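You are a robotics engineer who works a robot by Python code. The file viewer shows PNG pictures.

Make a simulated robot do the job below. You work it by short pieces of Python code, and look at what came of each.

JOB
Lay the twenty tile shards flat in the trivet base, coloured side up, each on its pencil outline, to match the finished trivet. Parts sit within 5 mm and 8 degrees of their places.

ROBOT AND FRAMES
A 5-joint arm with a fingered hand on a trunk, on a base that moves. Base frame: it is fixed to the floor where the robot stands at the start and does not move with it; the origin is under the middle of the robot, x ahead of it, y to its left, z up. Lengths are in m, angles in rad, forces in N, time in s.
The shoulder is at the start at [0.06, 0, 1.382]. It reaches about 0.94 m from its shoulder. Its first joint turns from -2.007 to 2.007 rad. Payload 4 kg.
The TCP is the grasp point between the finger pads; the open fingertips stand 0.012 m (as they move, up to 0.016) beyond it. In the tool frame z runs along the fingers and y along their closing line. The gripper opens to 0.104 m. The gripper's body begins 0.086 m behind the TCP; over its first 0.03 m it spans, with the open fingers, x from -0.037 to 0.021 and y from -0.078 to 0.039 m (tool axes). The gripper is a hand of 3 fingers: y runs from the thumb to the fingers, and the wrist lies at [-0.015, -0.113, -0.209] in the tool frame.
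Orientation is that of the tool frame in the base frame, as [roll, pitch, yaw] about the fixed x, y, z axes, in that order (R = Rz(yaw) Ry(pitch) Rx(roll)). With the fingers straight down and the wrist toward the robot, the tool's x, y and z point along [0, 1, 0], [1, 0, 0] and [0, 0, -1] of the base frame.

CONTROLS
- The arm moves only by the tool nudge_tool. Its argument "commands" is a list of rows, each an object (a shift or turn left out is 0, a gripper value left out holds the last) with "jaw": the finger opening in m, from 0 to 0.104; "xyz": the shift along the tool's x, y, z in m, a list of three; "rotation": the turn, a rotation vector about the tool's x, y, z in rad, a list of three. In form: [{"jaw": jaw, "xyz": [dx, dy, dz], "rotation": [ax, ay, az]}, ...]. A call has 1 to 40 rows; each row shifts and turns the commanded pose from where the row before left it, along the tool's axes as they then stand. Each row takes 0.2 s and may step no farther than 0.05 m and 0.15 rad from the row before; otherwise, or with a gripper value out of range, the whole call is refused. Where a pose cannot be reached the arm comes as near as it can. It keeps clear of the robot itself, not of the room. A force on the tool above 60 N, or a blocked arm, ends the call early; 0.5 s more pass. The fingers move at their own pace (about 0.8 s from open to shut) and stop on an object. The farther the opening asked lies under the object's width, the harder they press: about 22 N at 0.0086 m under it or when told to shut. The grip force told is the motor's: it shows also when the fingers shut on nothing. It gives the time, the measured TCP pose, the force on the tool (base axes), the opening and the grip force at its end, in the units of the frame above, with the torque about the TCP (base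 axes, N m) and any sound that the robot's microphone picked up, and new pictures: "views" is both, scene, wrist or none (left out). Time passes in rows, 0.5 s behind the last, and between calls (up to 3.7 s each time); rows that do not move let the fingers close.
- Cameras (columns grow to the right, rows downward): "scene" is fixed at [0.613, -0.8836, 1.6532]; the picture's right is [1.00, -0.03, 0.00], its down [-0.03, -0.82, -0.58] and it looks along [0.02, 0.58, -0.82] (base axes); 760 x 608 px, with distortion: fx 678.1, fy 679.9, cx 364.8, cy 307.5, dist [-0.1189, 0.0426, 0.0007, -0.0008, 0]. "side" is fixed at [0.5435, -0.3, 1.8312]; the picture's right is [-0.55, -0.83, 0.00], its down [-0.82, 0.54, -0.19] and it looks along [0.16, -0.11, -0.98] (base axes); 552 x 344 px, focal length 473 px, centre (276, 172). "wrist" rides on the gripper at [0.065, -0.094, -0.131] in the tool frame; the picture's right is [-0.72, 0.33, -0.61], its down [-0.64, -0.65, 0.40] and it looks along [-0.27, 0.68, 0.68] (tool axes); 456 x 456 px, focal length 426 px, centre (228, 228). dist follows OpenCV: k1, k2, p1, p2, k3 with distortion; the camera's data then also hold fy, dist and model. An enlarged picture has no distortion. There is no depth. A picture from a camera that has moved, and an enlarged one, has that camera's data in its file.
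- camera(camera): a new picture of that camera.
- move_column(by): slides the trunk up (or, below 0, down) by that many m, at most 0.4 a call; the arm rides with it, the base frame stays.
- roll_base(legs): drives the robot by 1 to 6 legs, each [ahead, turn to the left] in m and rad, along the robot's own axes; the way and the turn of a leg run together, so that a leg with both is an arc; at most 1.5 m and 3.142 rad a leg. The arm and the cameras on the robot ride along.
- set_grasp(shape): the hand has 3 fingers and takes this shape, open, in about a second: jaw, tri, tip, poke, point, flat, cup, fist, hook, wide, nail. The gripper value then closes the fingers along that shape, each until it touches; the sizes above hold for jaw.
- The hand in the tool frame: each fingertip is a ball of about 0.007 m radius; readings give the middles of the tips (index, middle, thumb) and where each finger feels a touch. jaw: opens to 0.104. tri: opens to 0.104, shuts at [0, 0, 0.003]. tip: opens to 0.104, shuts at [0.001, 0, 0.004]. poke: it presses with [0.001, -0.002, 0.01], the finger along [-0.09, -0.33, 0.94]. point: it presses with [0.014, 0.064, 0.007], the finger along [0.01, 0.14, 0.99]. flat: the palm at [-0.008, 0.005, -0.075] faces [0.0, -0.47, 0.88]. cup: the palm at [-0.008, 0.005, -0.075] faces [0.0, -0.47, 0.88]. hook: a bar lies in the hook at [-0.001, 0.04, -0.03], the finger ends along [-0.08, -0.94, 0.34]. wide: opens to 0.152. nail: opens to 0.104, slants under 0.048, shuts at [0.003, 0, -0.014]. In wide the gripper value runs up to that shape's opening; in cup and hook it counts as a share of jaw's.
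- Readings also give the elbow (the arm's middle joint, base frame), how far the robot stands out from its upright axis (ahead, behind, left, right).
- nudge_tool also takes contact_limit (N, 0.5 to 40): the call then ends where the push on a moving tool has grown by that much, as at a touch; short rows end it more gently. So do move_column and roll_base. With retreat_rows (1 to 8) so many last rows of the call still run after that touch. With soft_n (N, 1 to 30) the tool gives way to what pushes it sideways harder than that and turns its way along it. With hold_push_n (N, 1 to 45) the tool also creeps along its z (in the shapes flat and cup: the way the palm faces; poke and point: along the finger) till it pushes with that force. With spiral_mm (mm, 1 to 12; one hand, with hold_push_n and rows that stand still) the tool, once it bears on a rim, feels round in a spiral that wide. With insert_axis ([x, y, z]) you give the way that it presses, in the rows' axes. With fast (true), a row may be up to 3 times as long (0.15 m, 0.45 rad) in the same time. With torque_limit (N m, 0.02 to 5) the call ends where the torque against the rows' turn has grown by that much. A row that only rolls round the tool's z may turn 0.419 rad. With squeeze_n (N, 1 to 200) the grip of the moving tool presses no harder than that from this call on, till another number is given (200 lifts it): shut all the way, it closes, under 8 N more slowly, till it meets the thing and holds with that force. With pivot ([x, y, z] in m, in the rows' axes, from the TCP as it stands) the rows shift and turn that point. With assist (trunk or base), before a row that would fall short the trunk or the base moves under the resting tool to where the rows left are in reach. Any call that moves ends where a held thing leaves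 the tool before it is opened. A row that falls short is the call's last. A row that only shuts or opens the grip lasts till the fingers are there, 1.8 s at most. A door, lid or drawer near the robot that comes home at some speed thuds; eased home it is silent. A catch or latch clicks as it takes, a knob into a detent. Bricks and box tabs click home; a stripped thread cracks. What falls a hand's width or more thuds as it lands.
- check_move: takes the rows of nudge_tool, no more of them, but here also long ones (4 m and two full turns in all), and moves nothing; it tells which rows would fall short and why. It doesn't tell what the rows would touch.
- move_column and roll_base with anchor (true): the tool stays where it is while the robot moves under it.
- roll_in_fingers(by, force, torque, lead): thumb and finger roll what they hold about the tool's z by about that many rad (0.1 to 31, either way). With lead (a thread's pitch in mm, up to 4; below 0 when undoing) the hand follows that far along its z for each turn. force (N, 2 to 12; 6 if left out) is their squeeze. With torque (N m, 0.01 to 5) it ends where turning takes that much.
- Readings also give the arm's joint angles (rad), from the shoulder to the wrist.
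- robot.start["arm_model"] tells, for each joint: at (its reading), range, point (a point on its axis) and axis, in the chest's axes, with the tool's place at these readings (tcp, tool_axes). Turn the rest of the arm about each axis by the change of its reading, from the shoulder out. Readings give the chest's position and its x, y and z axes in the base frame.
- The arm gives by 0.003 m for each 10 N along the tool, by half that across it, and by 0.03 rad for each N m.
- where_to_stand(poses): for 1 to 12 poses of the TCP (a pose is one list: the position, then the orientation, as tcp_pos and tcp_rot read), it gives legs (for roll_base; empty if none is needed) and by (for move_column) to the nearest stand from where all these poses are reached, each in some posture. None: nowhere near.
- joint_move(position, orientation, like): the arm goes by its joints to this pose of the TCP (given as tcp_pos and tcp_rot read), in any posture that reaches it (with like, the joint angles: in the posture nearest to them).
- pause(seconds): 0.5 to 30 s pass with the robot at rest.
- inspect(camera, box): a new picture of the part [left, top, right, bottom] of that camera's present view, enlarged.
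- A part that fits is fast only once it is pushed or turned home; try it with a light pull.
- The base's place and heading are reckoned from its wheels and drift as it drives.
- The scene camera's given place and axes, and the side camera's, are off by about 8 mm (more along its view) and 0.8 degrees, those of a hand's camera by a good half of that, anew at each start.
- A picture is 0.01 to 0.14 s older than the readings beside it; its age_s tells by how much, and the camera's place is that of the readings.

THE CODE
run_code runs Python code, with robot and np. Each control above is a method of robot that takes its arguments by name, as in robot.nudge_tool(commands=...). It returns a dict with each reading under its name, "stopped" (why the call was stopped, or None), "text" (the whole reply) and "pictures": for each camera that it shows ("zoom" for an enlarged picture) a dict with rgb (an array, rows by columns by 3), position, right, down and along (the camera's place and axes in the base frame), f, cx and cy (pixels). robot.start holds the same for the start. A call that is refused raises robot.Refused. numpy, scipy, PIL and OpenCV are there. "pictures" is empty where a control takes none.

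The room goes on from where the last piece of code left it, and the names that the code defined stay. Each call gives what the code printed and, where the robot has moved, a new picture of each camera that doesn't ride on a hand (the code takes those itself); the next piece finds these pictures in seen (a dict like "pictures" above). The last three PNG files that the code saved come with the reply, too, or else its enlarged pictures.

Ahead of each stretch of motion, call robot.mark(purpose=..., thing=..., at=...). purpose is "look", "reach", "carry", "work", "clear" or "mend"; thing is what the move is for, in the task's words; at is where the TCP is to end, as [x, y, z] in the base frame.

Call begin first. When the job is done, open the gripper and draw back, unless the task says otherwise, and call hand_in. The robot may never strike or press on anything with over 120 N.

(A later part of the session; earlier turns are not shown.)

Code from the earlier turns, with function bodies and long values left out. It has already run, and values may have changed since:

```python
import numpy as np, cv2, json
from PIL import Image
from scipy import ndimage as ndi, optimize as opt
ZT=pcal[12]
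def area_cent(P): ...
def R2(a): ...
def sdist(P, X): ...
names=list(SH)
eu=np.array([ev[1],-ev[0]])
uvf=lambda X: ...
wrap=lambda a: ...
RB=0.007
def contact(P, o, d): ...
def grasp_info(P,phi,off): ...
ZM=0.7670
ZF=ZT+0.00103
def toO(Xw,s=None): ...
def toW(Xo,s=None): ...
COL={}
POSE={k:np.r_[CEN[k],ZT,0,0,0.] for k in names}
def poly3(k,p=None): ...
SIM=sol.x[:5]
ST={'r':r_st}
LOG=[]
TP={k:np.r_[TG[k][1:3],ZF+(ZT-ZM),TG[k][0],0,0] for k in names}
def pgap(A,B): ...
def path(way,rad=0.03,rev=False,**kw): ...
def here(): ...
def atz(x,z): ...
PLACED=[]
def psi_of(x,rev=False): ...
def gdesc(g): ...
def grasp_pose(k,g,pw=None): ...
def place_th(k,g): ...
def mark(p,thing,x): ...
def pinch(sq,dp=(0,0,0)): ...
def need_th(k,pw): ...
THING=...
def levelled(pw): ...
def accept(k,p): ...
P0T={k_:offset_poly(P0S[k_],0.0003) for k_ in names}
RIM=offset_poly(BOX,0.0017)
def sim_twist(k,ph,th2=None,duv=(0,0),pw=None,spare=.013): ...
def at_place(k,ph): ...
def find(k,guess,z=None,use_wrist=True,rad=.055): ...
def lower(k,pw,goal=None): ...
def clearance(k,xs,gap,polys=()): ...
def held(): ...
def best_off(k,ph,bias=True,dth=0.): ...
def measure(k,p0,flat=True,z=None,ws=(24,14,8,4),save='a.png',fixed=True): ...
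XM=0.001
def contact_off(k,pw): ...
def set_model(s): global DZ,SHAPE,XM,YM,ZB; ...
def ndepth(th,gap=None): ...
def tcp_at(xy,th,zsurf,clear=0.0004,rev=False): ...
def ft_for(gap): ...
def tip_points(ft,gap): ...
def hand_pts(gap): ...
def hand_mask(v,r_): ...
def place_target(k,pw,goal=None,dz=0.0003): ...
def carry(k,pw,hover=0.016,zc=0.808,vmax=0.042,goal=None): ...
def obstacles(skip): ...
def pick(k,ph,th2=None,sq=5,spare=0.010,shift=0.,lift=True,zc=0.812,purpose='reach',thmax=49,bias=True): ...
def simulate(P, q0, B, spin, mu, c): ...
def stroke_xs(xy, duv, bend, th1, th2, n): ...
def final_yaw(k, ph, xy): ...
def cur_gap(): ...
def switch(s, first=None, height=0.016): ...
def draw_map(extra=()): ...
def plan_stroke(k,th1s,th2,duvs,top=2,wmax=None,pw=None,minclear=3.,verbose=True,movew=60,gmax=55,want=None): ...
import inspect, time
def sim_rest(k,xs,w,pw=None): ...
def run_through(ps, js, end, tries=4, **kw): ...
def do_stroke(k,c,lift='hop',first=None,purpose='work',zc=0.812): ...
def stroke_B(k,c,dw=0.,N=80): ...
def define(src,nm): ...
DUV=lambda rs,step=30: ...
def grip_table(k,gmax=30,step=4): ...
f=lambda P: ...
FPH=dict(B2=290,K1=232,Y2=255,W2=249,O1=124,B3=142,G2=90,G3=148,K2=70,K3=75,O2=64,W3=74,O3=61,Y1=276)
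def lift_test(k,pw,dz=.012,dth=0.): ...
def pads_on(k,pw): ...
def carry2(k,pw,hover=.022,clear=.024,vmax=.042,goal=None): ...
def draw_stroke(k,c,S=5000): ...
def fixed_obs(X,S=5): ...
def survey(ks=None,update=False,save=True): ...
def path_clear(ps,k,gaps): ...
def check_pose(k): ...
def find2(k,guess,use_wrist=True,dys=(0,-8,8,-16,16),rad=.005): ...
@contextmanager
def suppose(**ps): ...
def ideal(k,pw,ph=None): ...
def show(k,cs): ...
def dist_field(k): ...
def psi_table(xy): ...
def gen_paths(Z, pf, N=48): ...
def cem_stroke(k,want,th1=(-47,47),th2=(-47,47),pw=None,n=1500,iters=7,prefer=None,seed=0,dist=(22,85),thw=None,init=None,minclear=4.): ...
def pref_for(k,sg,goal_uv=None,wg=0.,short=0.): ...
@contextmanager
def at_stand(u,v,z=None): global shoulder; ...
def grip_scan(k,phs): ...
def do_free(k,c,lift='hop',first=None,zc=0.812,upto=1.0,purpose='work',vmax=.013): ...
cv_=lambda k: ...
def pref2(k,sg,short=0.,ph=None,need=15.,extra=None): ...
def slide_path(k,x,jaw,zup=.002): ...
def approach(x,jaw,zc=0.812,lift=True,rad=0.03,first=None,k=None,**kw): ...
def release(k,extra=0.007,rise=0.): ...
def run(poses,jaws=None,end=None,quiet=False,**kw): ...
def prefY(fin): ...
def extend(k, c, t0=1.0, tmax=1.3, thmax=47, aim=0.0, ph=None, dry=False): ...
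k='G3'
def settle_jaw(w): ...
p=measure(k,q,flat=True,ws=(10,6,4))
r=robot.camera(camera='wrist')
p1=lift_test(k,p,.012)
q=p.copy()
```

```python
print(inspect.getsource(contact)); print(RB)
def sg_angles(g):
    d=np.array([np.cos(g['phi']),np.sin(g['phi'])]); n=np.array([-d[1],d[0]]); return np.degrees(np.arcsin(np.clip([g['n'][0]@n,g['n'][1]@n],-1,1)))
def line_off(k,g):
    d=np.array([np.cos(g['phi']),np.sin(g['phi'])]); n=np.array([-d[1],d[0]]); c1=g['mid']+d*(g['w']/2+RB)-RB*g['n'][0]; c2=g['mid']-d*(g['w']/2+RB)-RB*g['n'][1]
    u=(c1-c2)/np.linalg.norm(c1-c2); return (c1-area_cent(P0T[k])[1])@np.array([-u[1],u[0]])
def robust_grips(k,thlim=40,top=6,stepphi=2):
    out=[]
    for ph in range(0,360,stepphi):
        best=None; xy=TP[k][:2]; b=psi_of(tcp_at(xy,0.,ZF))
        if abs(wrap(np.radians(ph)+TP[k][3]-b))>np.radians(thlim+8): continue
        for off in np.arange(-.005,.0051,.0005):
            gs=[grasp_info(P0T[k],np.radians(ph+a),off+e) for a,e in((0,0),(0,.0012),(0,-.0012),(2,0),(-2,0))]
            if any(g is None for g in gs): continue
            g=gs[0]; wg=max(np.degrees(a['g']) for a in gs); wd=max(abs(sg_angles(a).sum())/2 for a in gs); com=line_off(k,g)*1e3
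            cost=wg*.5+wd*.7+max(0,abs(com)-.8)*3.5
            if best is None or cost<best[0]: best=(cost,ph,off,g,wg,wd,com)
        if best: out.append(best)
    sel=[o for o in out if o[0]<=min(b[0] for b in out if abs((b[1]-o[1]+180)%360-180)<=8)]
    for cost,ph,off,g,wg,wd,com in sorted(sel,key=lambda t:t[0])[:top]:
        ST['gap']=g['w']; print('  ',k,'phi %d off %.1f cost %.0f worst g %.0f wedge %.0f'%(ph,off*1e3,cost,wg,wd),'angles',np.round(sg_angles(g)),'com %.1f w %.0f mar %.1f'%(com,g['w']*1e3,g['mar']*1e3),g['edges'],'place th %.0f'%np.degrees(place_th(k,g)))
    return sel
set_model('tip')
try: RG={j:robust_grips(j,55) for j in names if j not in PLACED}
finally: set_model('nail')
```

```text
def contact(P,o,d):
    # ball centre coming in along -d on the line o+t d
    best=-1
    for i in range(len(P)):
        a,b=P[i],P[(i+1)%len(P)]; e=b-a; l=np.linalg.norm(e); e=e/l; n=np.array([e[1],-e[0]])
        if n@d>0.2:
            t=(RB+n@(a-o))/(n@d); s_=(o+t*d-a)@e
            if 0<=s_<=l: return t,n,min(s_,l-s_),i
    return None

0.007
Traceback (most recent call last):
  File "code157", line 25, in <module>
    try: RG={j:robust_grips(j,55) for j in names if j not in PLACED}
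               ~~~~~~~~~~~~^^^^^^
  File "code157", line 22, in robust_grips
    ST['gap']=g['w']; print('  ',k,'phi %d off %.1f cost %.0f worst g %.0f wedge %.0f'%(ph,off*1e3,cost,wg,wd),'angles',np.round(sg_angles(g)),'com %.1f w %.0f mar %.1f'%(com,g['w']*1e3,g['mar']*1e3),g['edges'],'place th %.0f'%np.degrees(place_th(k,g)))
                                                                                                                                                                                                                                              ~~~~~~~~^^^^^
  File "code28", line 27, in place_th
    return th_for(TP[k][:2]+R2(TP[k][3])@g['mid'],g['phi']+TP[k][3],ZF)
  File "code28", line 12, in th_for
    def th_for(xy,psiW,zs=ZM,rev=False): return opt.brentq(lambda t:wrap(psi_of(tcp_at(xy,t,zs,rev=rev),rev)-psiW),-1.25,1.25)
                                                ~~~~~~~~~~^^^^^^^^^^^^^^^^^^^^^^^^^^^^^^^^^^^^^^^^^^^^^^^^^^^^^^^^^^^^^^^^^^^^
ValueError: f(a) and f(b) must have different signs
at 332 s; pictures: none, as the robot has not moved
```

```python
_contact_edge=contact
def contact_v(P,o,d):
    c=_contact_edge(P,o,d)
    if c is not None: return c
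    n=np.array([-d[1],d[0]]); best=None
    for i,a in enumerate(P):
        e=(o-a)@n
        if abs(e)<RB*.95:
            t=(a-o)@d+np.sqrt(RB**2-e*e)
            if best is None or t>best[0]: best=(t,(o+t*d-a)/RB,0.,10+i)
    return best
contact=contact_v
def pth(k,g):
    try: return np.degrees(place_th(k,g))
    except ValueError: return 99
define(inspect.getsource(robust_grips).replace("np.degrees(place_th(k,g))","pth(k,g)"),'robust_grips')
set_model('tip')
try: RG={j:robust_grips(j,60,4) for j in names if j not in PLACED}
finally: set_model('nail')
```

```text
Y1 phi 186 off 1.5 cost 15 worst g 13 wedge 12 angles [ 0. 10.] com 0.6 w 57 mar 0.0 (10, 1) place th 12
   Y1 phi 238 off 2.0 cost 18 worst g 19 wedge 11 angles [15. -5.] com 1.1 w 51 mar 0.0 (0, 12) place th -27
   Y1 phi 270 off -2.5 cost 34 worst g 35 wedge 24 angles [-17. -30.] com 0.3 w 33 mar 18.3 (0, 2) place th 99
   Y1 phi 148 off -2.5 cost 35 worst g 31 wedge 28 angles [-28. -28.] com 0.8 w 36 mar 10.6 (2, 1) place th 99
   B2 phi 322 off 2.0 cost 19 worst g 22 wedge 10 angles [-6. 16.] com 1.0 w 38 mar 0.0 (14, 1) place th -70
   B2 phi 290 off -1.5 cost 21 worst g 19 wedge 16 angles [-16. -16.] com 0.5 w 29 mar 15.8 (3, 1) place th -20
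   B2 phi 198 off 1.5 cost 21 worst g 19 wedge 16 angles [17. 16.] com -0.5 w 54 mar 2.7 (2, 4) place th 99
   B2 phi 218 off -3.5 cost 22 worst g 12 wedge 9 angles [-3.  2.] com -3.4 w 60 mar 0.0 (13, 10) place th 42
   Y2 phi 254 off -1.0 cost 17 worst g 17 wedge 13 angles [-12. -14.] com 0.6 w 37 mar 21.0 (1, 3) place th -7
   Y2 phi 290 off 1.5 cost 22 worst g 28 wedge 11 angles [-11.  22.] com 0.3 w 50 mar 0.0 (12, 3) place th -42
   Y2 phi 198 off -3.5 cost 25 worst g 14 wedge 11 angles [2. 1.] com -3.7 w 70 mar 0.0 (11, 13) place th 43
   Y2 phi 176 off 1.5 cost 26 worst g 26 wedge 18 angles [13. 23.] com -0.7 w 59 mar 8.3 (0, 2) place th 99
   K2 phi 348 off 1.0 cost 16 worst g 18 wedge 10 angles [-3.  8.] com 0.5 w 74 mar 0.0 (13, 0) place th 99
   K2 phi 70 off -1.0 cost 19 worst g 18 wedge 14 angles [-14. -15.] com 0.5 w 38 mar 28.7 (3, 1) place th -13
   K2 phi 112 off 2.0 cost 25 worst g 33 wedge 12 angles [-16.  27.] com 0.5 w 59 mar 0.0 (10, 1) place th 99
   K2 phi 28 off 1.5 cost 26 worst g 34 wedge 13 angles [ 28. -16.] com -0.1 w 59 mar 0.0 (3, 11) place th 18
   K3 phi 76 off -1.0 cost 16 worst g 16 wedge 12 angles [-13. -11.] com 0.4 w 33 mar 21.1 (3, 1) place th -28
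   K3 phi 352 off -0.5 cost 21 worst g 21 wedge 16 angles [  3. -18.] com 0.4 w 79 mar 0.0 (13, 0) place th 49
   K3 phi 40 off 2.5 cost 23 worst g 31 wedge 10 angles [ 23. -14.] com 1.0 w 46 mar 0.0 (3, 11) place th 1
   O2 phi 64 off 1.0 cost 15 worst g 15 wedge 11 angles [11. 11.] com -0.4 w 26 mar 16.3 (3, 1) place th -14
   O2 phi 98 off -2.0 cost 24 worst g 34 wedge 9 angles [-23.  15.] com -0.8 w 36 mar 0.0 (3, 12) place th -61
   O2 phi 338 off -0.5 cost 24 worst g 36 wedge 9 angles [-29.  12.] com 0.6 w 61 mar 2.5 (2, 0) place th 99
   O2 phi 10 off -1.5 cost 35 worst g 51 wedge 14 angles [ 28. -43.] com 0.1 w 57 mar 0.0 (13, 1) place th 27
   O3 phi 28 off 1.5 cost 13 worst g 16 wedge 7 angles [12. -2.] com 0.7 w 46 mar 0.0 (3, 12) place th -15
   O3 phi 60 off -2.0 cost 27 worst g 25 wedge 21 angles [-20. -22.] com 0.5 w 35 mar 10.8 (3, 2) place th -54
   O3 phi 328 off 2.0 cost 30 worst g 38 wedge 16 angles [-17.  33.] com 0.4 w 72 mar 0.0 (13, 0) place th 30
   O3 phi 340 off -5.0 cost 32 worst g 22 wedge 10 angles [ 5. -6.] com -4.9 w 81 mar 0.0 (13, 11) place th 18
   G2 phi 74 off -1.5 cost 14 worst g 14 wedge 10 angles [-10.   0.] com -0.6 w 38 mar 0.0 (3, 12) place th 43
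   G2 phi 130 off 0.5 cost 17 worst g 19 wedge 10 angles [-5. 14.] com -0.3 w 55 mar 0.0 (10, 2) place th -8
   G2 phi 180 off 2.0 cost 25 worst g 34 wedge 12 angles [ 27. -15.] com 0.5 w 55 mar 0.0 (1, 13) place th 99
   G2 phi 52 off 1.5 cost 28 worst g 30 wedge 18 angles [12. 25.] com -0.5 w 31 mar 10.4 (3, 1) place th 99
   G3 phi 122 off -0.0 cost 11 worst g 13 wedge 6 angles [-1. -2.] com 0.0 w 44 mar 0.0 (2, 11) place th 39
   G3 phi 184 off 1.5 cost 14 worst g 13 wedge 10 angles [-1.  8.] com 0.8 w 52 mar 0.0 (10, 1) place th -13
   G3 phi 232 off -3.0 cost 29 worst g 19 wedge 11 angles [16. -5.] com -3.9 w 53 mar 0.0 (0, 12) place th 99
   G3 phi 148 off -2.5 cost 34 worst g 30 wedge 27 angles [-27. -28.] com 0.6 w 35 mar 13.8 (2, 1) place th 12
   W3 phi 74 off -0.0 cost 8 worst g 9 wedge 5 angles [5. 5.] com -0.7 w 22 mar 18.8 (3, 1) place th -13
   W3 phi 348 off -0.5 cost 17 worst g 32 wedge 1 angles [-21.  24.] com -0.4 w 53 mar 4.0 (2, 0) place th 99
   W3 phi 6 off 2.5 cost 20 worst g 15 wedge 10 angles [ 3. -2.] com 2.4 w 62 mar 0.0 (13, 11) place th 51
at 332 s; pictures: none, as the robot has not moved
```

```python
FIX={('G3',184):.0015,('G2',130):.0005,('Y1',186):.0015,('O3',28):.0015}
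_best_off=best_off
def best_off(k,ph,bias=True,dth=0.):
    if (k,ph) in FIX: g=grasp_info(P0T[k],np.radians(ph),FIX[k,ph]); g['cost']=0; return g
    return _best_off(k,ph,bias,dth)
FPH.update(G3=184,G2=130,Y1=186,O3=28,K3=76,Y2=254)
def pad_err(k,pw,g):
    # where the two pads stand against the planned line: sideways for finger and thumb, and along it
    P,R=ST['v']['pose']; ft=np.array(ST['r']['fingertips'])[::2].copy(); ft[:,0]=XM; Q=(toW(P+ft@R.T)[:,:2]-pw[:2])@R2(pw[3])-g['mid']
    d=np.array([np.cos(g['phi']),np.sin(g['phi'])]); n=np.array([-d[1],d[0]]); lat=Q@n; gaps=np.array([1,-1])*(Q@d)-g['w']/2-RB
    print('  pads: sideways',np.round(lat*1e3,1),'gaps',np.round(gaps*1e3,1)); return lat,gaps,R2(pw[3]+SIM[3])@d,R2(pw[3]+SIM[3])@n
def down_at(k,ph,lift='hop',first=None,spare=.009,zc=.812,purpose='reach',dth=0.):
    (check_pose(k) if ST.get('chk',1) else 0); ST['comw']=1; g=best_off(k,ph,False); ST['comw']=0; ST['gap']=g['w']; ST['g']=g; x,xy=grasp_pose(k,g); x[2]+=.0004
    cl=clearance(k,[x],g['w']+spare); print(k,gdesc(g),'th %.1f -> %.1f'%(np.degrees(x[3]),pth(k,g)),cl[0]); assert cl[0][1]>2
    mark(purpose,THING[k],x); r=approach(x,g['w']+spare,zc=zc+DZ,lift=lift,first=first,k=k); assert not r['stopped']
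    p=measure(k,POSE[k],ws=(8,4)); pad_err(k,p,g); return p
def close_on(k,pw,wv=.5,sq=5,press=.0010):
    g=ST['g']; lat,gaps,d,n=pad_err(k,pw,g); e=ST['v']['e']; dl=-(lat[0]*wv+lat[1]*(1-wv)); da=(gaps[1]-gaps[0])/2
    dp=np.r_[n*np.clip(dl,-.0025,.0025)*.9+d*np.clip(da,-.002,.002)*.8,-np.clip(e[2],-.0012,.0015)*.7-press]; print('  trim',np.round(dp*1e3,1))
    pinch(sq,dp); p=measure(k,pw,ws=(16,8,4)); pad_err(k,p,g); pads_on(k,p); print('  need th %.1f at %.1f'%(np.degrees(need_th(k,p)),np.degrees(ST['th']))); return p
k='G3'; set_model('tip'); g_=best_off(k,184); ST['gap']=g_['w']; x_,_=grasp_pose(k,g_); set_model('nail'); mark('mend',THING[k],x_)
h=here(); x_[2]=toO([.7,-.4,ZM])[2]+.0125+.016
ps=path([atz(h,h[2]+.012),x_],rad=.008,vmax=.02,wmax=.14,v0=.3,v1=.3); run(ps,[None,None,.04]+[None]*(len(ps)-3),end=x_)
r=robot.set_grasp(shape='tip'); ST['r']=r; set_model('tip'); ST['chk']=0
p=down_at(k,184,purpose='mend'); ST['chk']=1
```

```text
t 334.1 n7 err [ 0.7 -0.4 -0.3] [ 0.2 -0.  -0.2] F [0.5, -0.5, 0.0] w 0.0390 g 0.1 tips [[1.9, 27.4, -14.4], [2.5, -26.8, -14.4]]   
G3 g 10 com 0.8 mar 0.0 w 52.2 th -8.7 -> -12.7 ('iDIP-mat', 19.4)
  way clear ('G2', np.float64(26.6))
t 336.3 n4 err [-0.2  1.  -0.4] [ 0.  0. -0.] F [1.1, 0.3, -1.3] w 0.0659 g 1.3 tips [[-0.6, 39.7, 4.3], [-0.4, -39.2, 3.0]]   
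  loc: shift [-0.2  0.6 -0.1] turn [0.07 0.03 0.01] lines 0 edges 58 med 0.55
  G3 xyz [ 0.6493 -0.2935  0.7758] yaw -167.6 tilt [0.1 0.1] | d [-0.2 -0.  -0. ] -0.0 inl [39, 39, 63] rms 0.68 cams [78, 72, 0] sd [0.1, 0.1, 0.1, 0.2, 0.2, 0.2]
  pads: sideways [0.6 0.7] gaps [8.1 4.7]
at 336 s; pictures: scene, side, a.png
```

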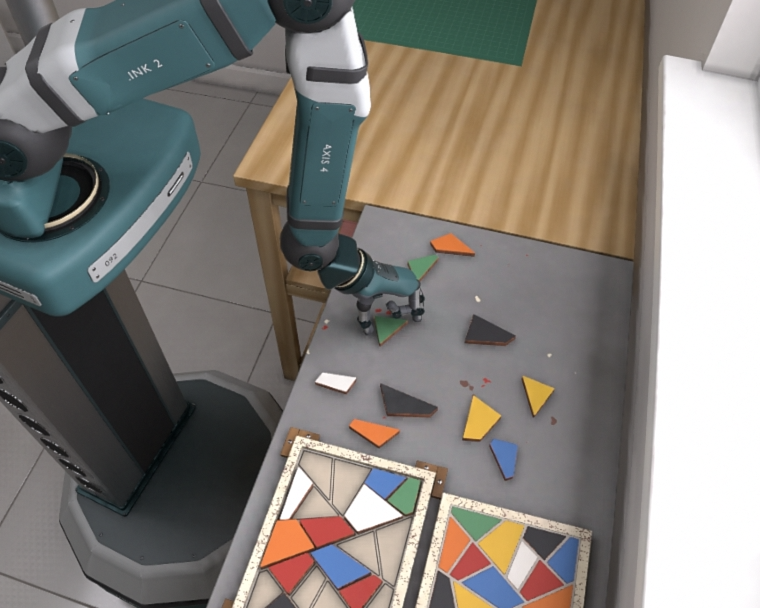

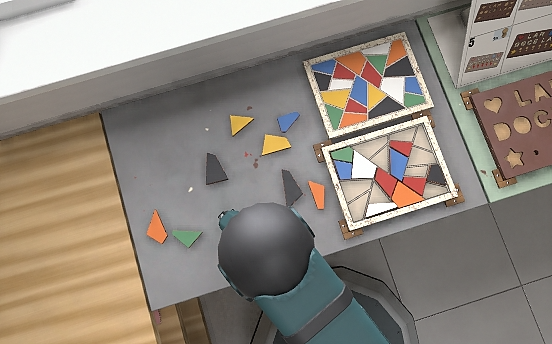

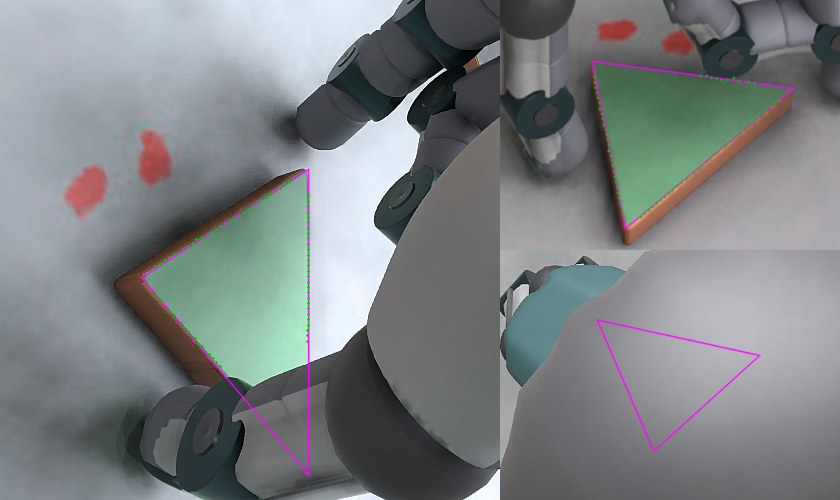

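```python
p=close_on(k,p,wv=.8); print(held())
```

```text
pads: sideways [0.6 0.7] gaps [8.1 4.7]
  trim [-1.1 -0.9 -0.9]
t 337.4 n2 err [-0.3  0.3  0.5] [ 0.1 -0.1 -0.1] F [0.8, 0.6, 1.5] w 0.0493 g 4.9 tips [[-0.5, 30.5, 3.4], [0.1, -31.8, 2.8]] touch [[1.3, 29.8, 8.4], None, [-0.5, -25.0, 3.8]]  
  loc: shift [0.  0.7 0.2] turn [0.06 0.02 0.01] lines 0 edges 61 med 0.42
  G3 xyz [ 0.6494 -0.2937  0.7759] yaw -167.5 tilt [0.1 0.1] | d [ 0.1 -0.3  0.1] 0.1 inl [36, 36, 60] rms 0.64 cams [68, 71, 0] sd [0.1, 0.1, 0.1, 0.2, 0.2, 0.2]
  pads: sideways [0.4 0.6] gaps [-2.3 -1.6]
  balls in shard frame [[-39.6, -4.2, 0.3], [22.7, -0.6, 0.7]] dist to side [2.3 5.6]
  touches [[-38.8, -5.1, -4.9], [15.8, -0.3, -0.2]] [ 2.5 -1.3]
  touch line off CoM 1.7
  need th -12.6 at -8.7
True
at 337 s; pictures: scene, side, a.png
```

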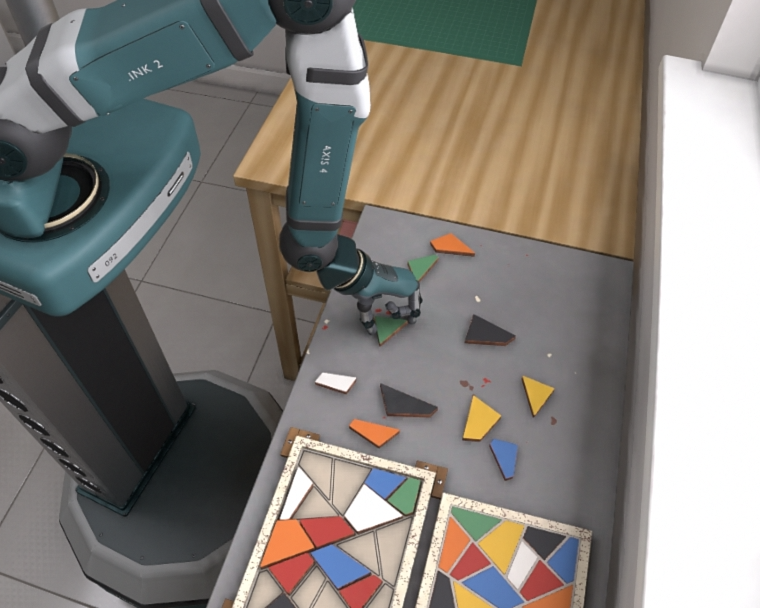

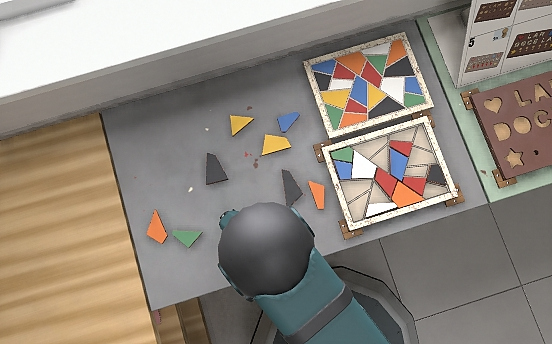

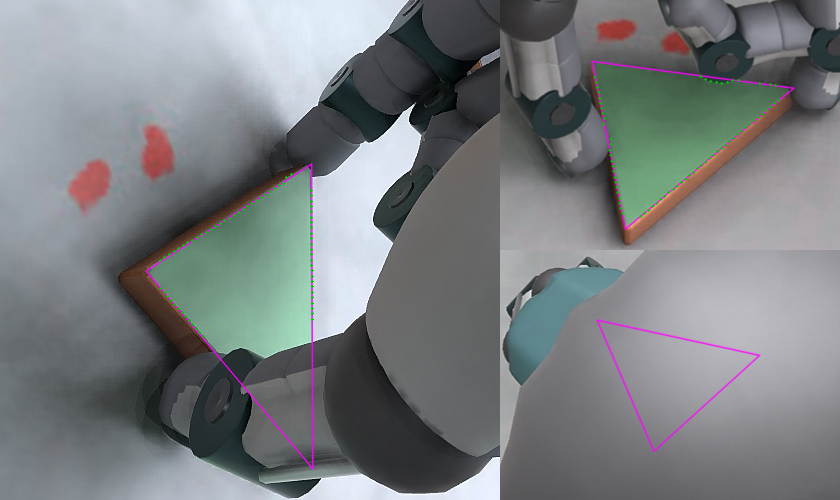

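```python
p1=lift_test(k,p,.016)
if p1 is not None: pads_on(k,p1); pad_err(k,p1,ST['g'])
```

```text
t 338.9 n6 err [-1.1  0.3 -1.4] [ 0.   0.2 -0. ] F [-0.5, -0.3, -0.5] w 0.0464 g 5.1 tips [[0.1, 29.6, 3.9], [-0.2, -30.9, 2.8]] touch [[-1.0, 26.4, 3.7], None, [0.1, -25.7, 3.7]]  
  loc: shift [-0.5  0.6 -1.4] turn [0.05 0.09 0.08] lines 0 edges 57 med 0.55
  G3 xyz [ 0.6491 -0.2938  0.7898] yaw -167.4 tilt [ 1.4 -0.6] | d [-0.3 -0.1 -2. ] 0.3 inl [61, 33, 59] rms 0.54 cams [66, 92, 0] sd [0.1, 0.1, 0.1, 0.2, 0.4, 0.4]
  lowest over mat 13.2
  balls in shard frame [[-38.5, -4.5, -0.6], [21.9, -0.5, 1.6]] dist to side [1.8 4.8]
  touches [[-35.4, -3.3, -0.2], [16.8, -1.0, 0.6]] [ 0.9 -0.3]
  touch line off CoM 1.7
  pads: sideways [0.2 0.7] gaps [-3.4 -2.3]
at 339 s; pictures: scene, side, a.png
```

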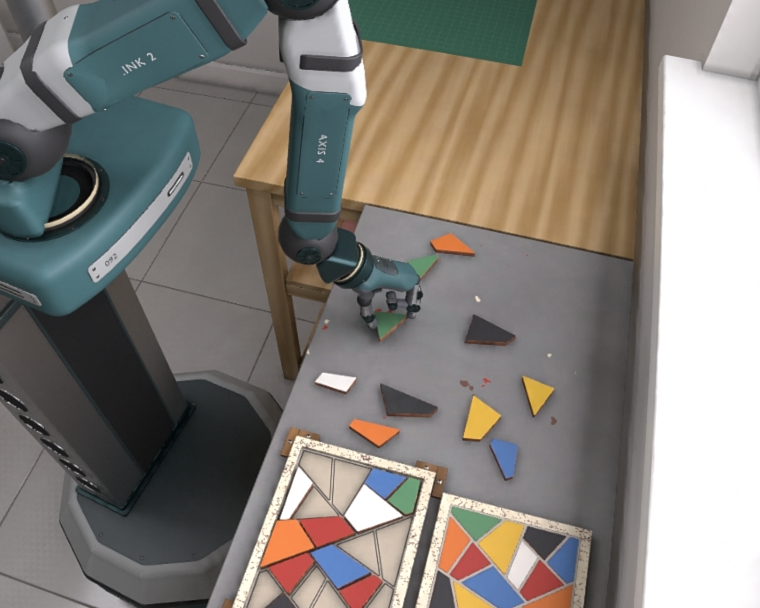

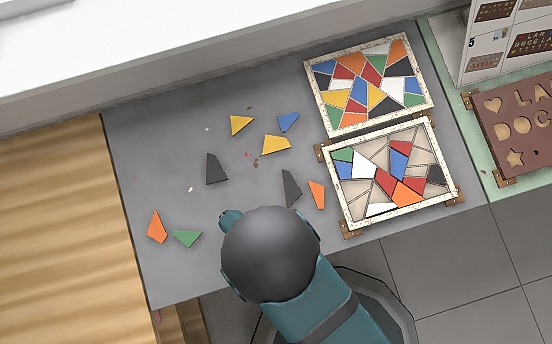

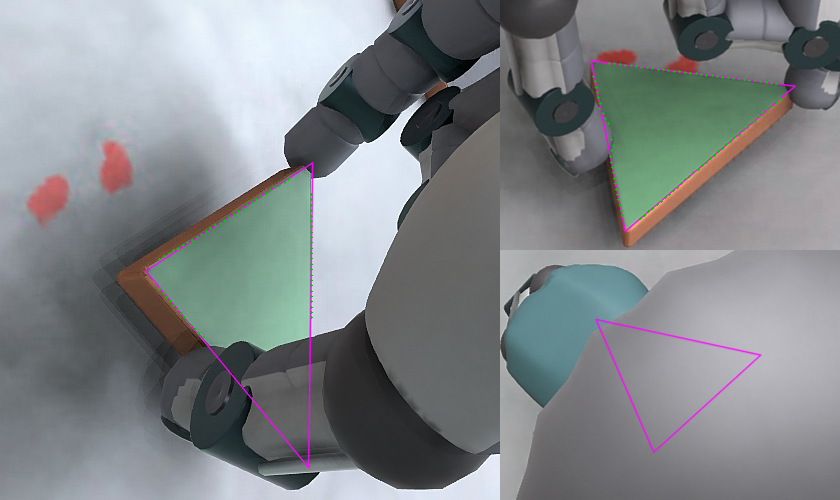

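```python
def gaps_at(k,q):
    P=poly3(k,q)[:,:2]; out={}
    for j in names:
        if j==k: continue
        B=poly3(j)[:,:2] if j in PLACED else poly3(j,TP[j])[:,:2]
        if np.linalg.norm(B.mean(0)-P.mean(0))<.1:
            d=pgap(P,B)
            if d<.007: out[j]=d
    d=-sdist(RIM,P).max()
    if d<.007: out['rim']=d
    return out
def free_goal(k,lim=.0016):
    def cost(x):
        q=TP[k].copy(); q[:2]+=x[:2]/1e3; q[3]+=np.radians(x[2]); g=gaps_at(k,q)
        return sum(np.exp(-d*1e3/.8)*(1 if j in PLACED or j=='rim' else .6) for j,d in g.items())+.02*(x[0]**2+x[1]**2)+.05*x[2]**2
    x=opt.minimize(cost,np.zeros(3),method='Nelder-Mead',options=dict(initial_simplex=np.vstack([np.zeros(3),np.eye(3)*.7]),xatol=.05,fatol=1e-4)).x
    q=TP[k].copy(); q[:2]+=np.clip(x[:2]/1e3,-lim,lim); q[3]+=np.radians(x[2]); print('  goal shift',np.round(x,1),{j:round(d*1e3,1) for j,d in gaps_at(k,q).items()}); return q
goal=free_goal(k)
p3=carry2(k,p1,hover=.018,clear=.030,goal=goal)
if p3 is not None: p4=lower(k,p3,goal)
```

```text
goal shift [ 1.  -0.3  0.1] {'W1': np.float64(6.5), 'O1': np.float64(3.2), 'K2': np.float64(3.3), 'W2': np.float64(2.3), 'O3': np.float64(3.3), 'R2': np.float64(3.5)}
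  swing -1.1, th -8.7 -> -12.5, z 0.7879 0.8048 0.8015
t 342.0 n13 err [-0.8 -0.8  0.3] [0.  0.2 0.1] F [0.7, 0.3, 0.0] w 0.0464 g 4.9 tips [[0.1, 29.6, 3.9], [-0.2, -30.9, 2.8]] touch [[-0.7, 25.4, 3.2], None, [-1.3, -25.1, 4.2]]  
  loc: shift [-0.7 -0.9 -0.3] turn [0.07 0.14 0.14] lines 127 edges 186 med 0.37
  G3 xyz [ 0.5454 -0.5809  0.8049] yaw 152.8 tilt [-3.4  0.3] | d [-0.4 -1.3  1.3] 0.2 inl [28, 33, 64] rms 0.44 cams [65, 71, 0] sd [0.1, 0.1, 0.1, 0.2, 0.5, 0.6]
  lowest over floor 17.6
  balls in shard frame [[-38.4, -4.1, -0.9], [22.0, -0.2, 1.5]] dist to side [1.7 4.9]
  touches [[-34.2, -3.2, 0.0], [16.2, 0.7, 0.2]] [ 0.4 -1. ]
  touch line off CoM 0.5
  swing 3.2 deg, th -12.5 -> -12.3, shift [ 0.3  1.2 -9.6] tips need [9.4 9.3] bottom over floor at release 9.5 mm
t 343.2 n4 err [-0.1 -0.5  0.8] [-0.   0.1  0.1] F [-0.1, -0.6, -0.5] w 0.0464 g 4.7 tips [[0.1, 29.6, 3.9], [-0.2, -30.9, 2.8]] touch [[-1.3, 25.5, 4.0], None, [-1.3, -24.3, 3.7]]  
  loc: shift [-0.4 -0.5 -0.3] turn [0.05 0.09 0.16] lines 101 edges 175 med 0.40
  G3 xyz [ 0.546  -0.5793  0.7953] yaw 152.5 tilt [-3.2  0.1] | d [ 0.2  0.4 -0. ] -0.1 inl [28, 37, 63] rms 0.53 cams [65, 70, 0] sd [0.1, 0.1, 0.1, 0.2, 0.5, 0.6]
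  held: off goal [ 0.2  0.4 -0.1] lowest 8.1
at 343 s; pictures: scene, side, a.png
```

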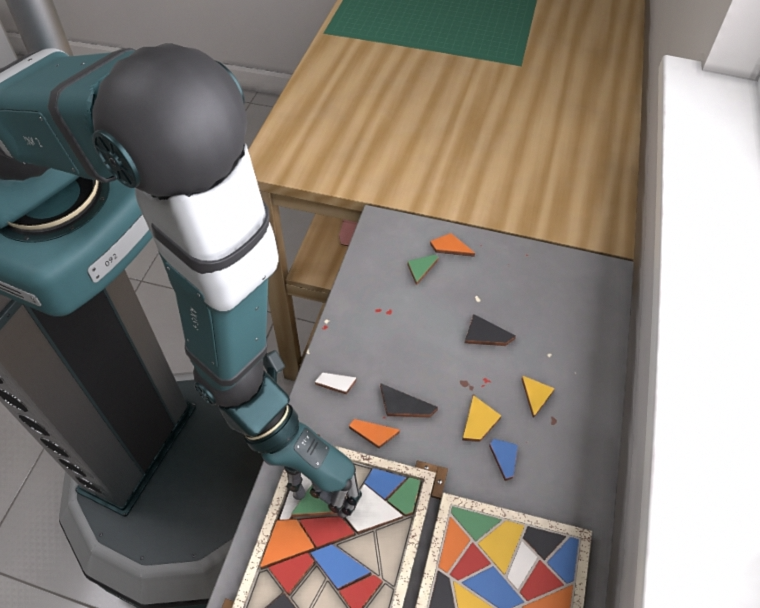

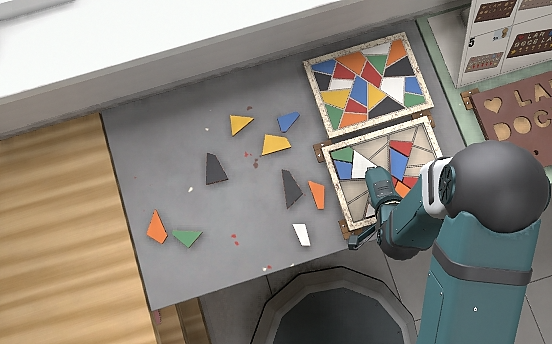

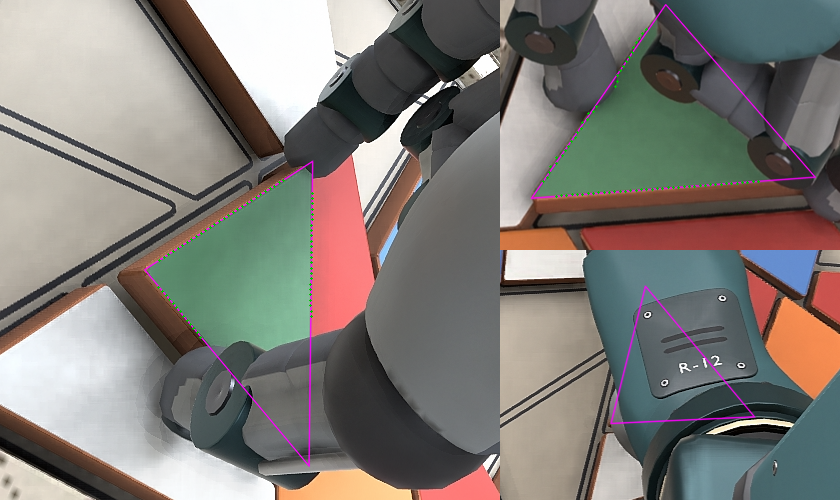

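```python
p=release(k,extra=.009)
if p is not None: accept(k,p)
ST['comw']=1
for j in('G2','B2','Y2'): sim_twist(j,FPH[j],None,(0,0),spare=.009); at_place(j,FPH[j])
ST['comw']=0
for j in('O3','Y1','K2','K3','O2','W3'): print(j,'yaw %.0f ideal %.0f'%(np.degrees(POSE[j][3]),ideal(j,POSE[j])))
```

```text
t 344.5 n1 err [ 0.  -0.4  0.7] [-0.   0.1  0.1] F [0.0, -0.9, 0.2] w 0.0583 g 0.2 tips [[0.6, 36.4, 3.6], [-0.1, -37.2, 3.1]]   {'mean force': [-0.26, 0.06, -0.06]}
  loc: shift [-0.3 -0.4 -0.4] turn [0.05 0.06 0.17] lines 96 edges 179 med 0.41
  G3 xyz [ 0.546  -0.5801  0.7855] yaw 152.4 tilt [-0.3  0.5] | d [ 1.2 -0.8 -0.1] -0.0 inl [30, 54, 70] rms 0.51 cams [77, 79, 0] sd [0.1, 0.1, 0.1, 0.2, 0.4, 0.5]
  released: off [ 1.2 -0.8 -0.1] -0.0 deg
  loc: shift [-0.3 -0.4 -0.4] turn [0.05 0.06 0.18] lines 87 edges 179 med 0.40
  G3 xyz [ 0.546  -0.5801  0.7855] yaw 152.4 tilt [-0.   0.1] | d [ 0.   0.  -0.1] -0.0 inl [30, 53, 66] rms 0.52 cams [76, 79, 0] sd [0.1, 0.1, 0.1, 0.2, 0.2, 0.2]
G3 placed, off [ 1.2 -0.8] mm -0.0 deg 11
G2 130 g 16 com 0.3 mar 0.0 w 54.9 th -8->-8 yaw -101->-101 reach True open [('index-O3', 1.5), ('iDIP-O3', 10.2)] sweep [('index-O3', 2.2), ('iDIP-O3', 9.4)]
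   place G2 130 g 16 com 0.3 mar 0.0 w 54.9 th -8 lift [7.1 0. ] reach True
B2 290 g 16 com 0.5 mar 15.7 w 28.6 th -15->-20 yaw 71->76 reach True open [('tIP-Y2', 14.8), ('thumb-Y2', 17.4)] sweep [('shard-Y2', 13.3), ('tIP-Y2', 14.5)]
   place B2 290 g 16 com 0.5 mar 15.7 w 28.6 th -20 lift [9.4 7.1] reach True
Y2 254 g 14 com 0.5 mar 21.1 w 37.2 th 12->-7 yaw 74->102 reach True open [('index-B2', 7.0), ('iDIP-B2', 10.9)] sweep [('shard-B2', 5.5), ('index-B2', 7.4)]
   place Y2 254 g 14 com 0.5 mar 21.1 w 37.2 th -7 lift [0. 0.] reach True
O3 yaw -0 ideal 13
Y1 yaw 67 ideal 148
K2 yaw 0 ideal -51
K3 yaw 0 ideal -55
O2 yaw -0 ideal -66
W3 yaw 0 ideal -67
at 344 s; pictures: scene, side, a.png
```

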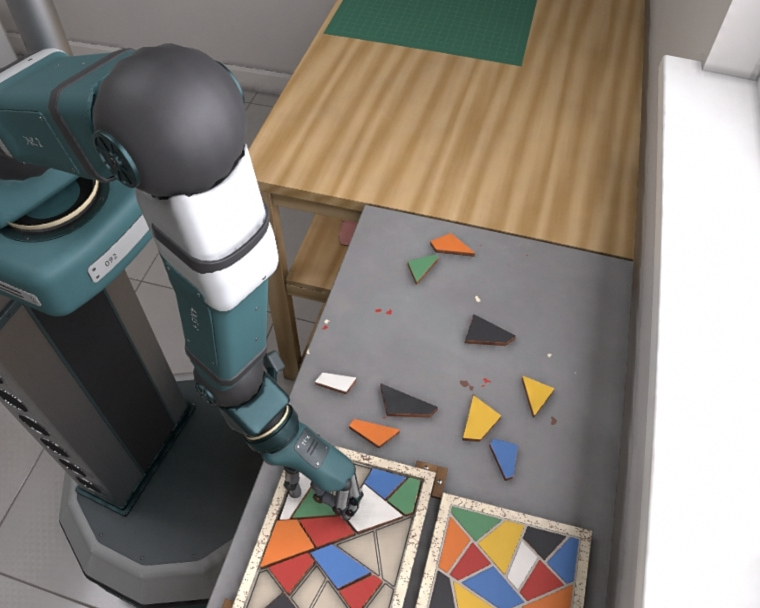

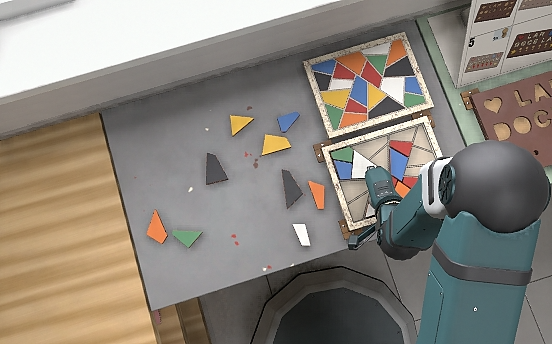

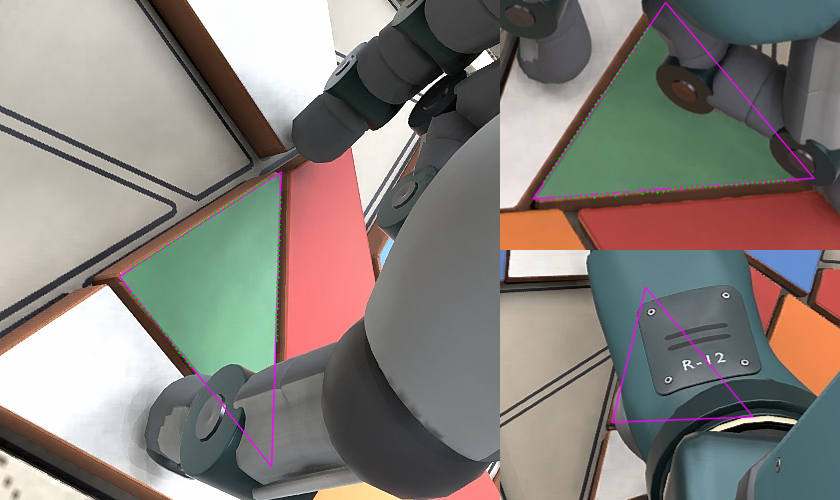

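```python
for sp in(.009,.007): sim_twist('O3',28,None,(0,0),spare=sp); sim_twist('G2',130,None,(0,0),spare=sp)
at_place('O3',28)
def draw_grip(k,ph,pw=None,spare=.009,S=7000):
    pw=POSE[k] if pw is None else pw; g=best_off(k,ph,False); o=uvf(pw[None,:2])[0]
    im=np.full((700,700,3),220,np.uint8); f=lambda P:np.c_[(uvf(P)[:,0]-o[0])*S+350,350-(uvf(P)[:,1]-o[1])*S].astype(np.int32)
    for j,B,z in obstacles(None)[::-1]: cv2.fillPoly(im,[f(B)],tuple(int(a) for a in COL[j]) if j in COL else (150,120,90))
    m=pw[:2]+R2(pw[3])@g['mid']; d=R2(pw[3])@[np.cos(g['phi']),np.sin(g['phi'])]
    for s,col in((1,(255,0,255)),(-1,(0,0,255))):
        for e in(0,spare/2): cv2.circle(im,tuple(int(a) for a in f((m+s*d*(g['w']/2+.007+e))[None])[0]),int(.007*S),col,2 if e==0 else 1)
    cv2.line(im,*[tuple(int(a) for a in f((m+s*d*(g['w']/2+.007))[None])[0]) for s in(1,-1)],(0,0,0),1); cv2.circle(im,tuple(int(a) for a in f(pw[None,:2])[0]),4,(0,0,0),-1); return im
Image.fromarray(np.hstack([draw_grip('G2',130),draw_grip('O3',28)])).save('a.png')
```

```text
O3 28 g 14 com 0.7 mar 0.0 w 46.1 th -5->-15 yaw -0->13 reach True open [('thumb-G2', 0.3), ('tIP-G2', 14.9)] sweep [('thumb-G2', -2.5), ('shard-G2', 9.9)]
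G2 130 g 16 com 0.3 mar 0.0 w 54.9 th -8->-8 yaw -101->-101 reach True open [('index-O3', 1.5), ('iDIP-O3', 10.2)] sweep [('index-O3', 2.2), ('iDIP-O3', 9.4)]
O3 28 g 14 com 0.7 mar 0.0 w 46.1 th -5->-15 yaw -0->13 reach True open [('thumb-G2', 0.5), ('tIP-G2', 14.9)] sweep [('thumb-G2', -2.5), ('shard-G2', 9.9)]
G2 130 g 16 com 0.3 mar 0.0 w 54.9 th -8->-8 yaw -101->-101 reach True open [('index-O3', 1.6), ('iDIP-O3', 10.2)] sweep [('index-O3', 2.2), ('iDIP-O3', 9.4)]
   place O3 28 g 14 com 0.7 mar 0.0 w 46.1 th -15 lift [0.  7.1] reach True
at 344 s; pictures: a.png
```

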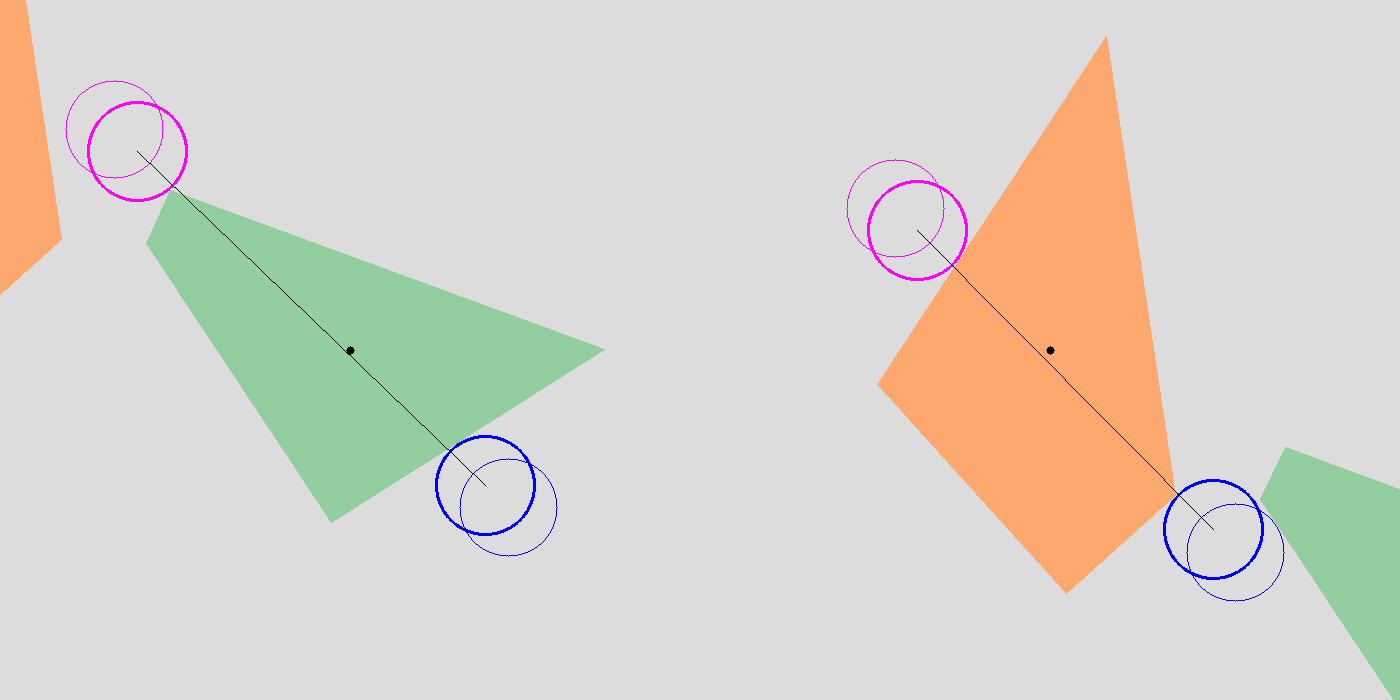

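```python
define(inspect.getsource(down_at).replace("assert cl[0][1]>2","assert cl[0][1]>1.2"),'down_at')
k='G2'; p=down_at(k,130,lift=True,spare=.008)
```

```text
check G2 0.1 mm -0.0 deg [5, 38, 35, 49]
G2 g 16 com 0.3 mar 0.0 w 54.9 th -8.3 -> -7.8 ('index-O3', 1.8)
  way clear ('O3', np.float64(2.0))
t 348.1 n16 err [-0.9 -0.9  0.7] [ 0.   0.1 -0.2] F [-0.3, 0.0, 0.0] w 0.0641 g 0.0 tips [[0.3, 37.8, 3.9], [-0.8, -39.1, 2.6]]   
  loc: shift [-0.   0.3 -0.2] turn [ 0.02  0.04 -0.02] lines 0 edges 32 med 0.44
  hand by shard [-0.7  0.3  0.5]
  G2 xyz [ 0.7104 -0.1727  0.7757] yaw -100.8 tilt [0. 0.] | d [ 0.2 -0.  -0.1] -0.1 inl [8, 41, 35, 58] rms 0.59 cams [79, 70, 0] sd [0.1, 0.1, 0.1, 0.2, 0.2, 0.2]
  pads: sideways [0.8 0.8] gaps [4.1 4. ]
at 348 s; pictures: scene, side, a.png
```

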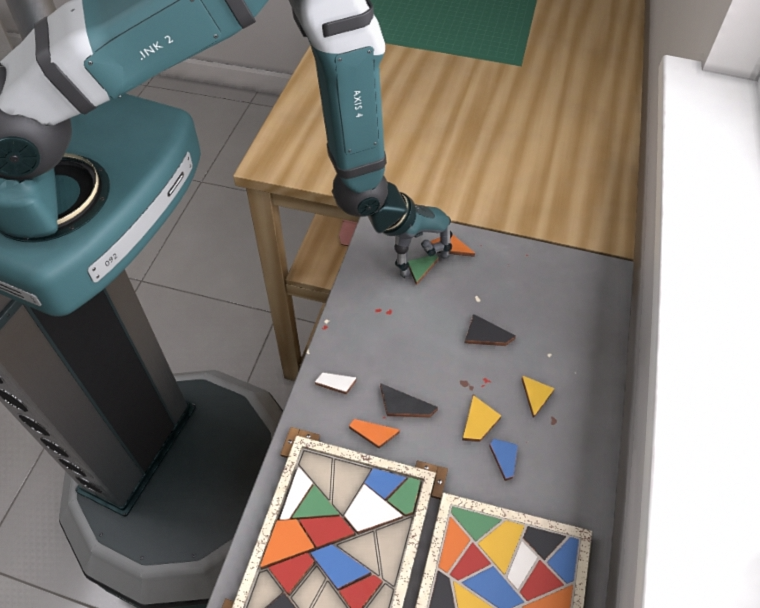

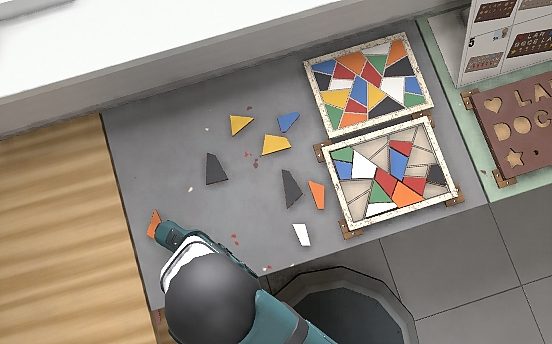

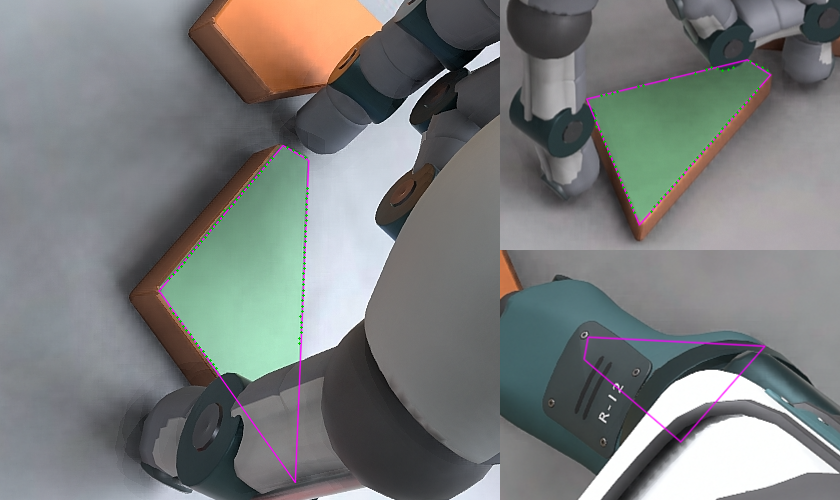

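```python
p=close_on(k,p,wv=.8); print(held())
if held():
    p1=lift_test(k,p,.016)
    if p1 is not None: pads_on(k,p1); pad_err(k,p1,ST['g'])
```

```text
pads: sideways [0.8 0.8] gaps [4.1 4. ]
  trim [ 0.3 -0.6 -1.3]
t 349.2 n2 err [-0.3 -0.4  2.8] [ 0.1  0.  -0.1] F [-0.1, 0.5, 1.0] w 0.0523 g 4.4 tips [[0.0, 32.2, 4.2], [-0.1, -35.7, 3.0]] touch [[1.7, 31.7, 9.0], None, [-2.1, -28.3, 3.2]]  
  loc: shift [-0.1  0.4  0.5] turn [ 0.02  0.01 -0.06] lines 0 edges 35 med 0.53
  hand by shard [-0.8  0.7  1.3]
  G2 xyz [ 0.709  -0.1733  0.7756] yaw -100.3 tilt [-0.   0.1] | d [-1.4 -0.6 -0.1] 0.6 inl [2, 44, 21, 55] rms 0.59 cams [70, 64, 0] sd [0.1, 0.1, 0.1, 0.2, 0.2, 0.2]
  pads: sideways [-0.1  0.6] gaps [ 0. -1.]
  balls in shard frame [[-27.0, 31.6, 0.3], [16.2, -20.9, 1.4]] dist to side [6.4 6.2]
  touches [[-27.5, 30.6, -4.7], [13.0, -13.9, 1.5]] [ 6.3 -1.5]
  touch line off CoM -0.2
  need th -7.5 at -8.3
True
t 350.6 n6 err [ 0.8 -0.  -7.5] [ 0.1  0.  -0. ] F [0.3, 0.1, 0.6] w 0.0178 g 0.0 tips [[-0.2, 14.1, 4.2], [0.5, -18.0, 2.5]]  stopped in row 5: the held thing left the tool; the commanded pose is now the measured one 
LOST
at 351 s; pictures: scene, side, a.png
```

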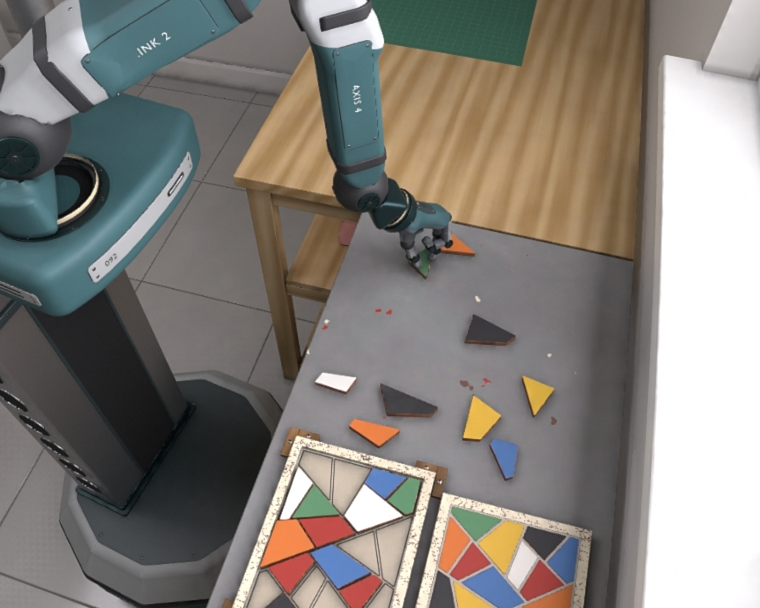

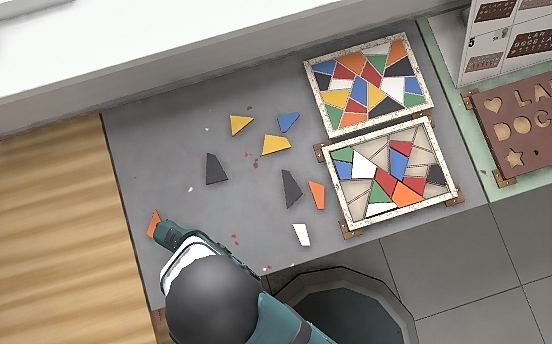

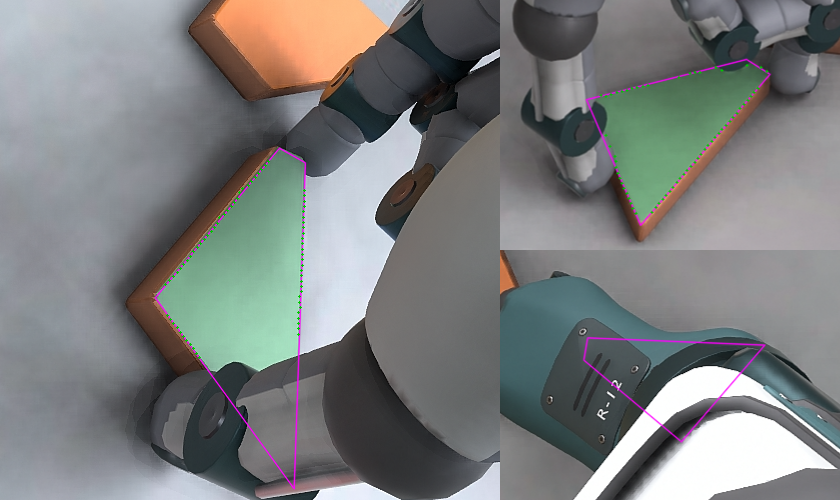

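```python
POSE['G2']=find('G2',POSE['G2']); print(uvf(POSE['G2'][None,:2]),ideal('G2',POSE['G2']))
Image.fromarray(ST['v']['rgb']).save('b.png'); S_=survey(['O3'],save=False)
```

```text
loc: shift [ 0.5  0.6 -0.4] turn [-0.01  0.04  0.05] lines 0 edges 36 med 0.64
 found G2 xyz [ 0.7128 -0.158   0.7756] yaw -75.5 tilt [ 0. -0.] {'n': 99, 'inl': [4, 41, 19, 34], 'rms': 0.67, 'sd': [0.1, 0.1, 0.2, 0.3, 0.2, 0.2]} 1250
[[0.10157992 0.12937159]] -100.03443552368086
O3 d [ 0.5 -0.1] -0.2 [4, 0, 42, 46] [56, 37] 0.35
at 351 s; pictures: a.png, b.png
```

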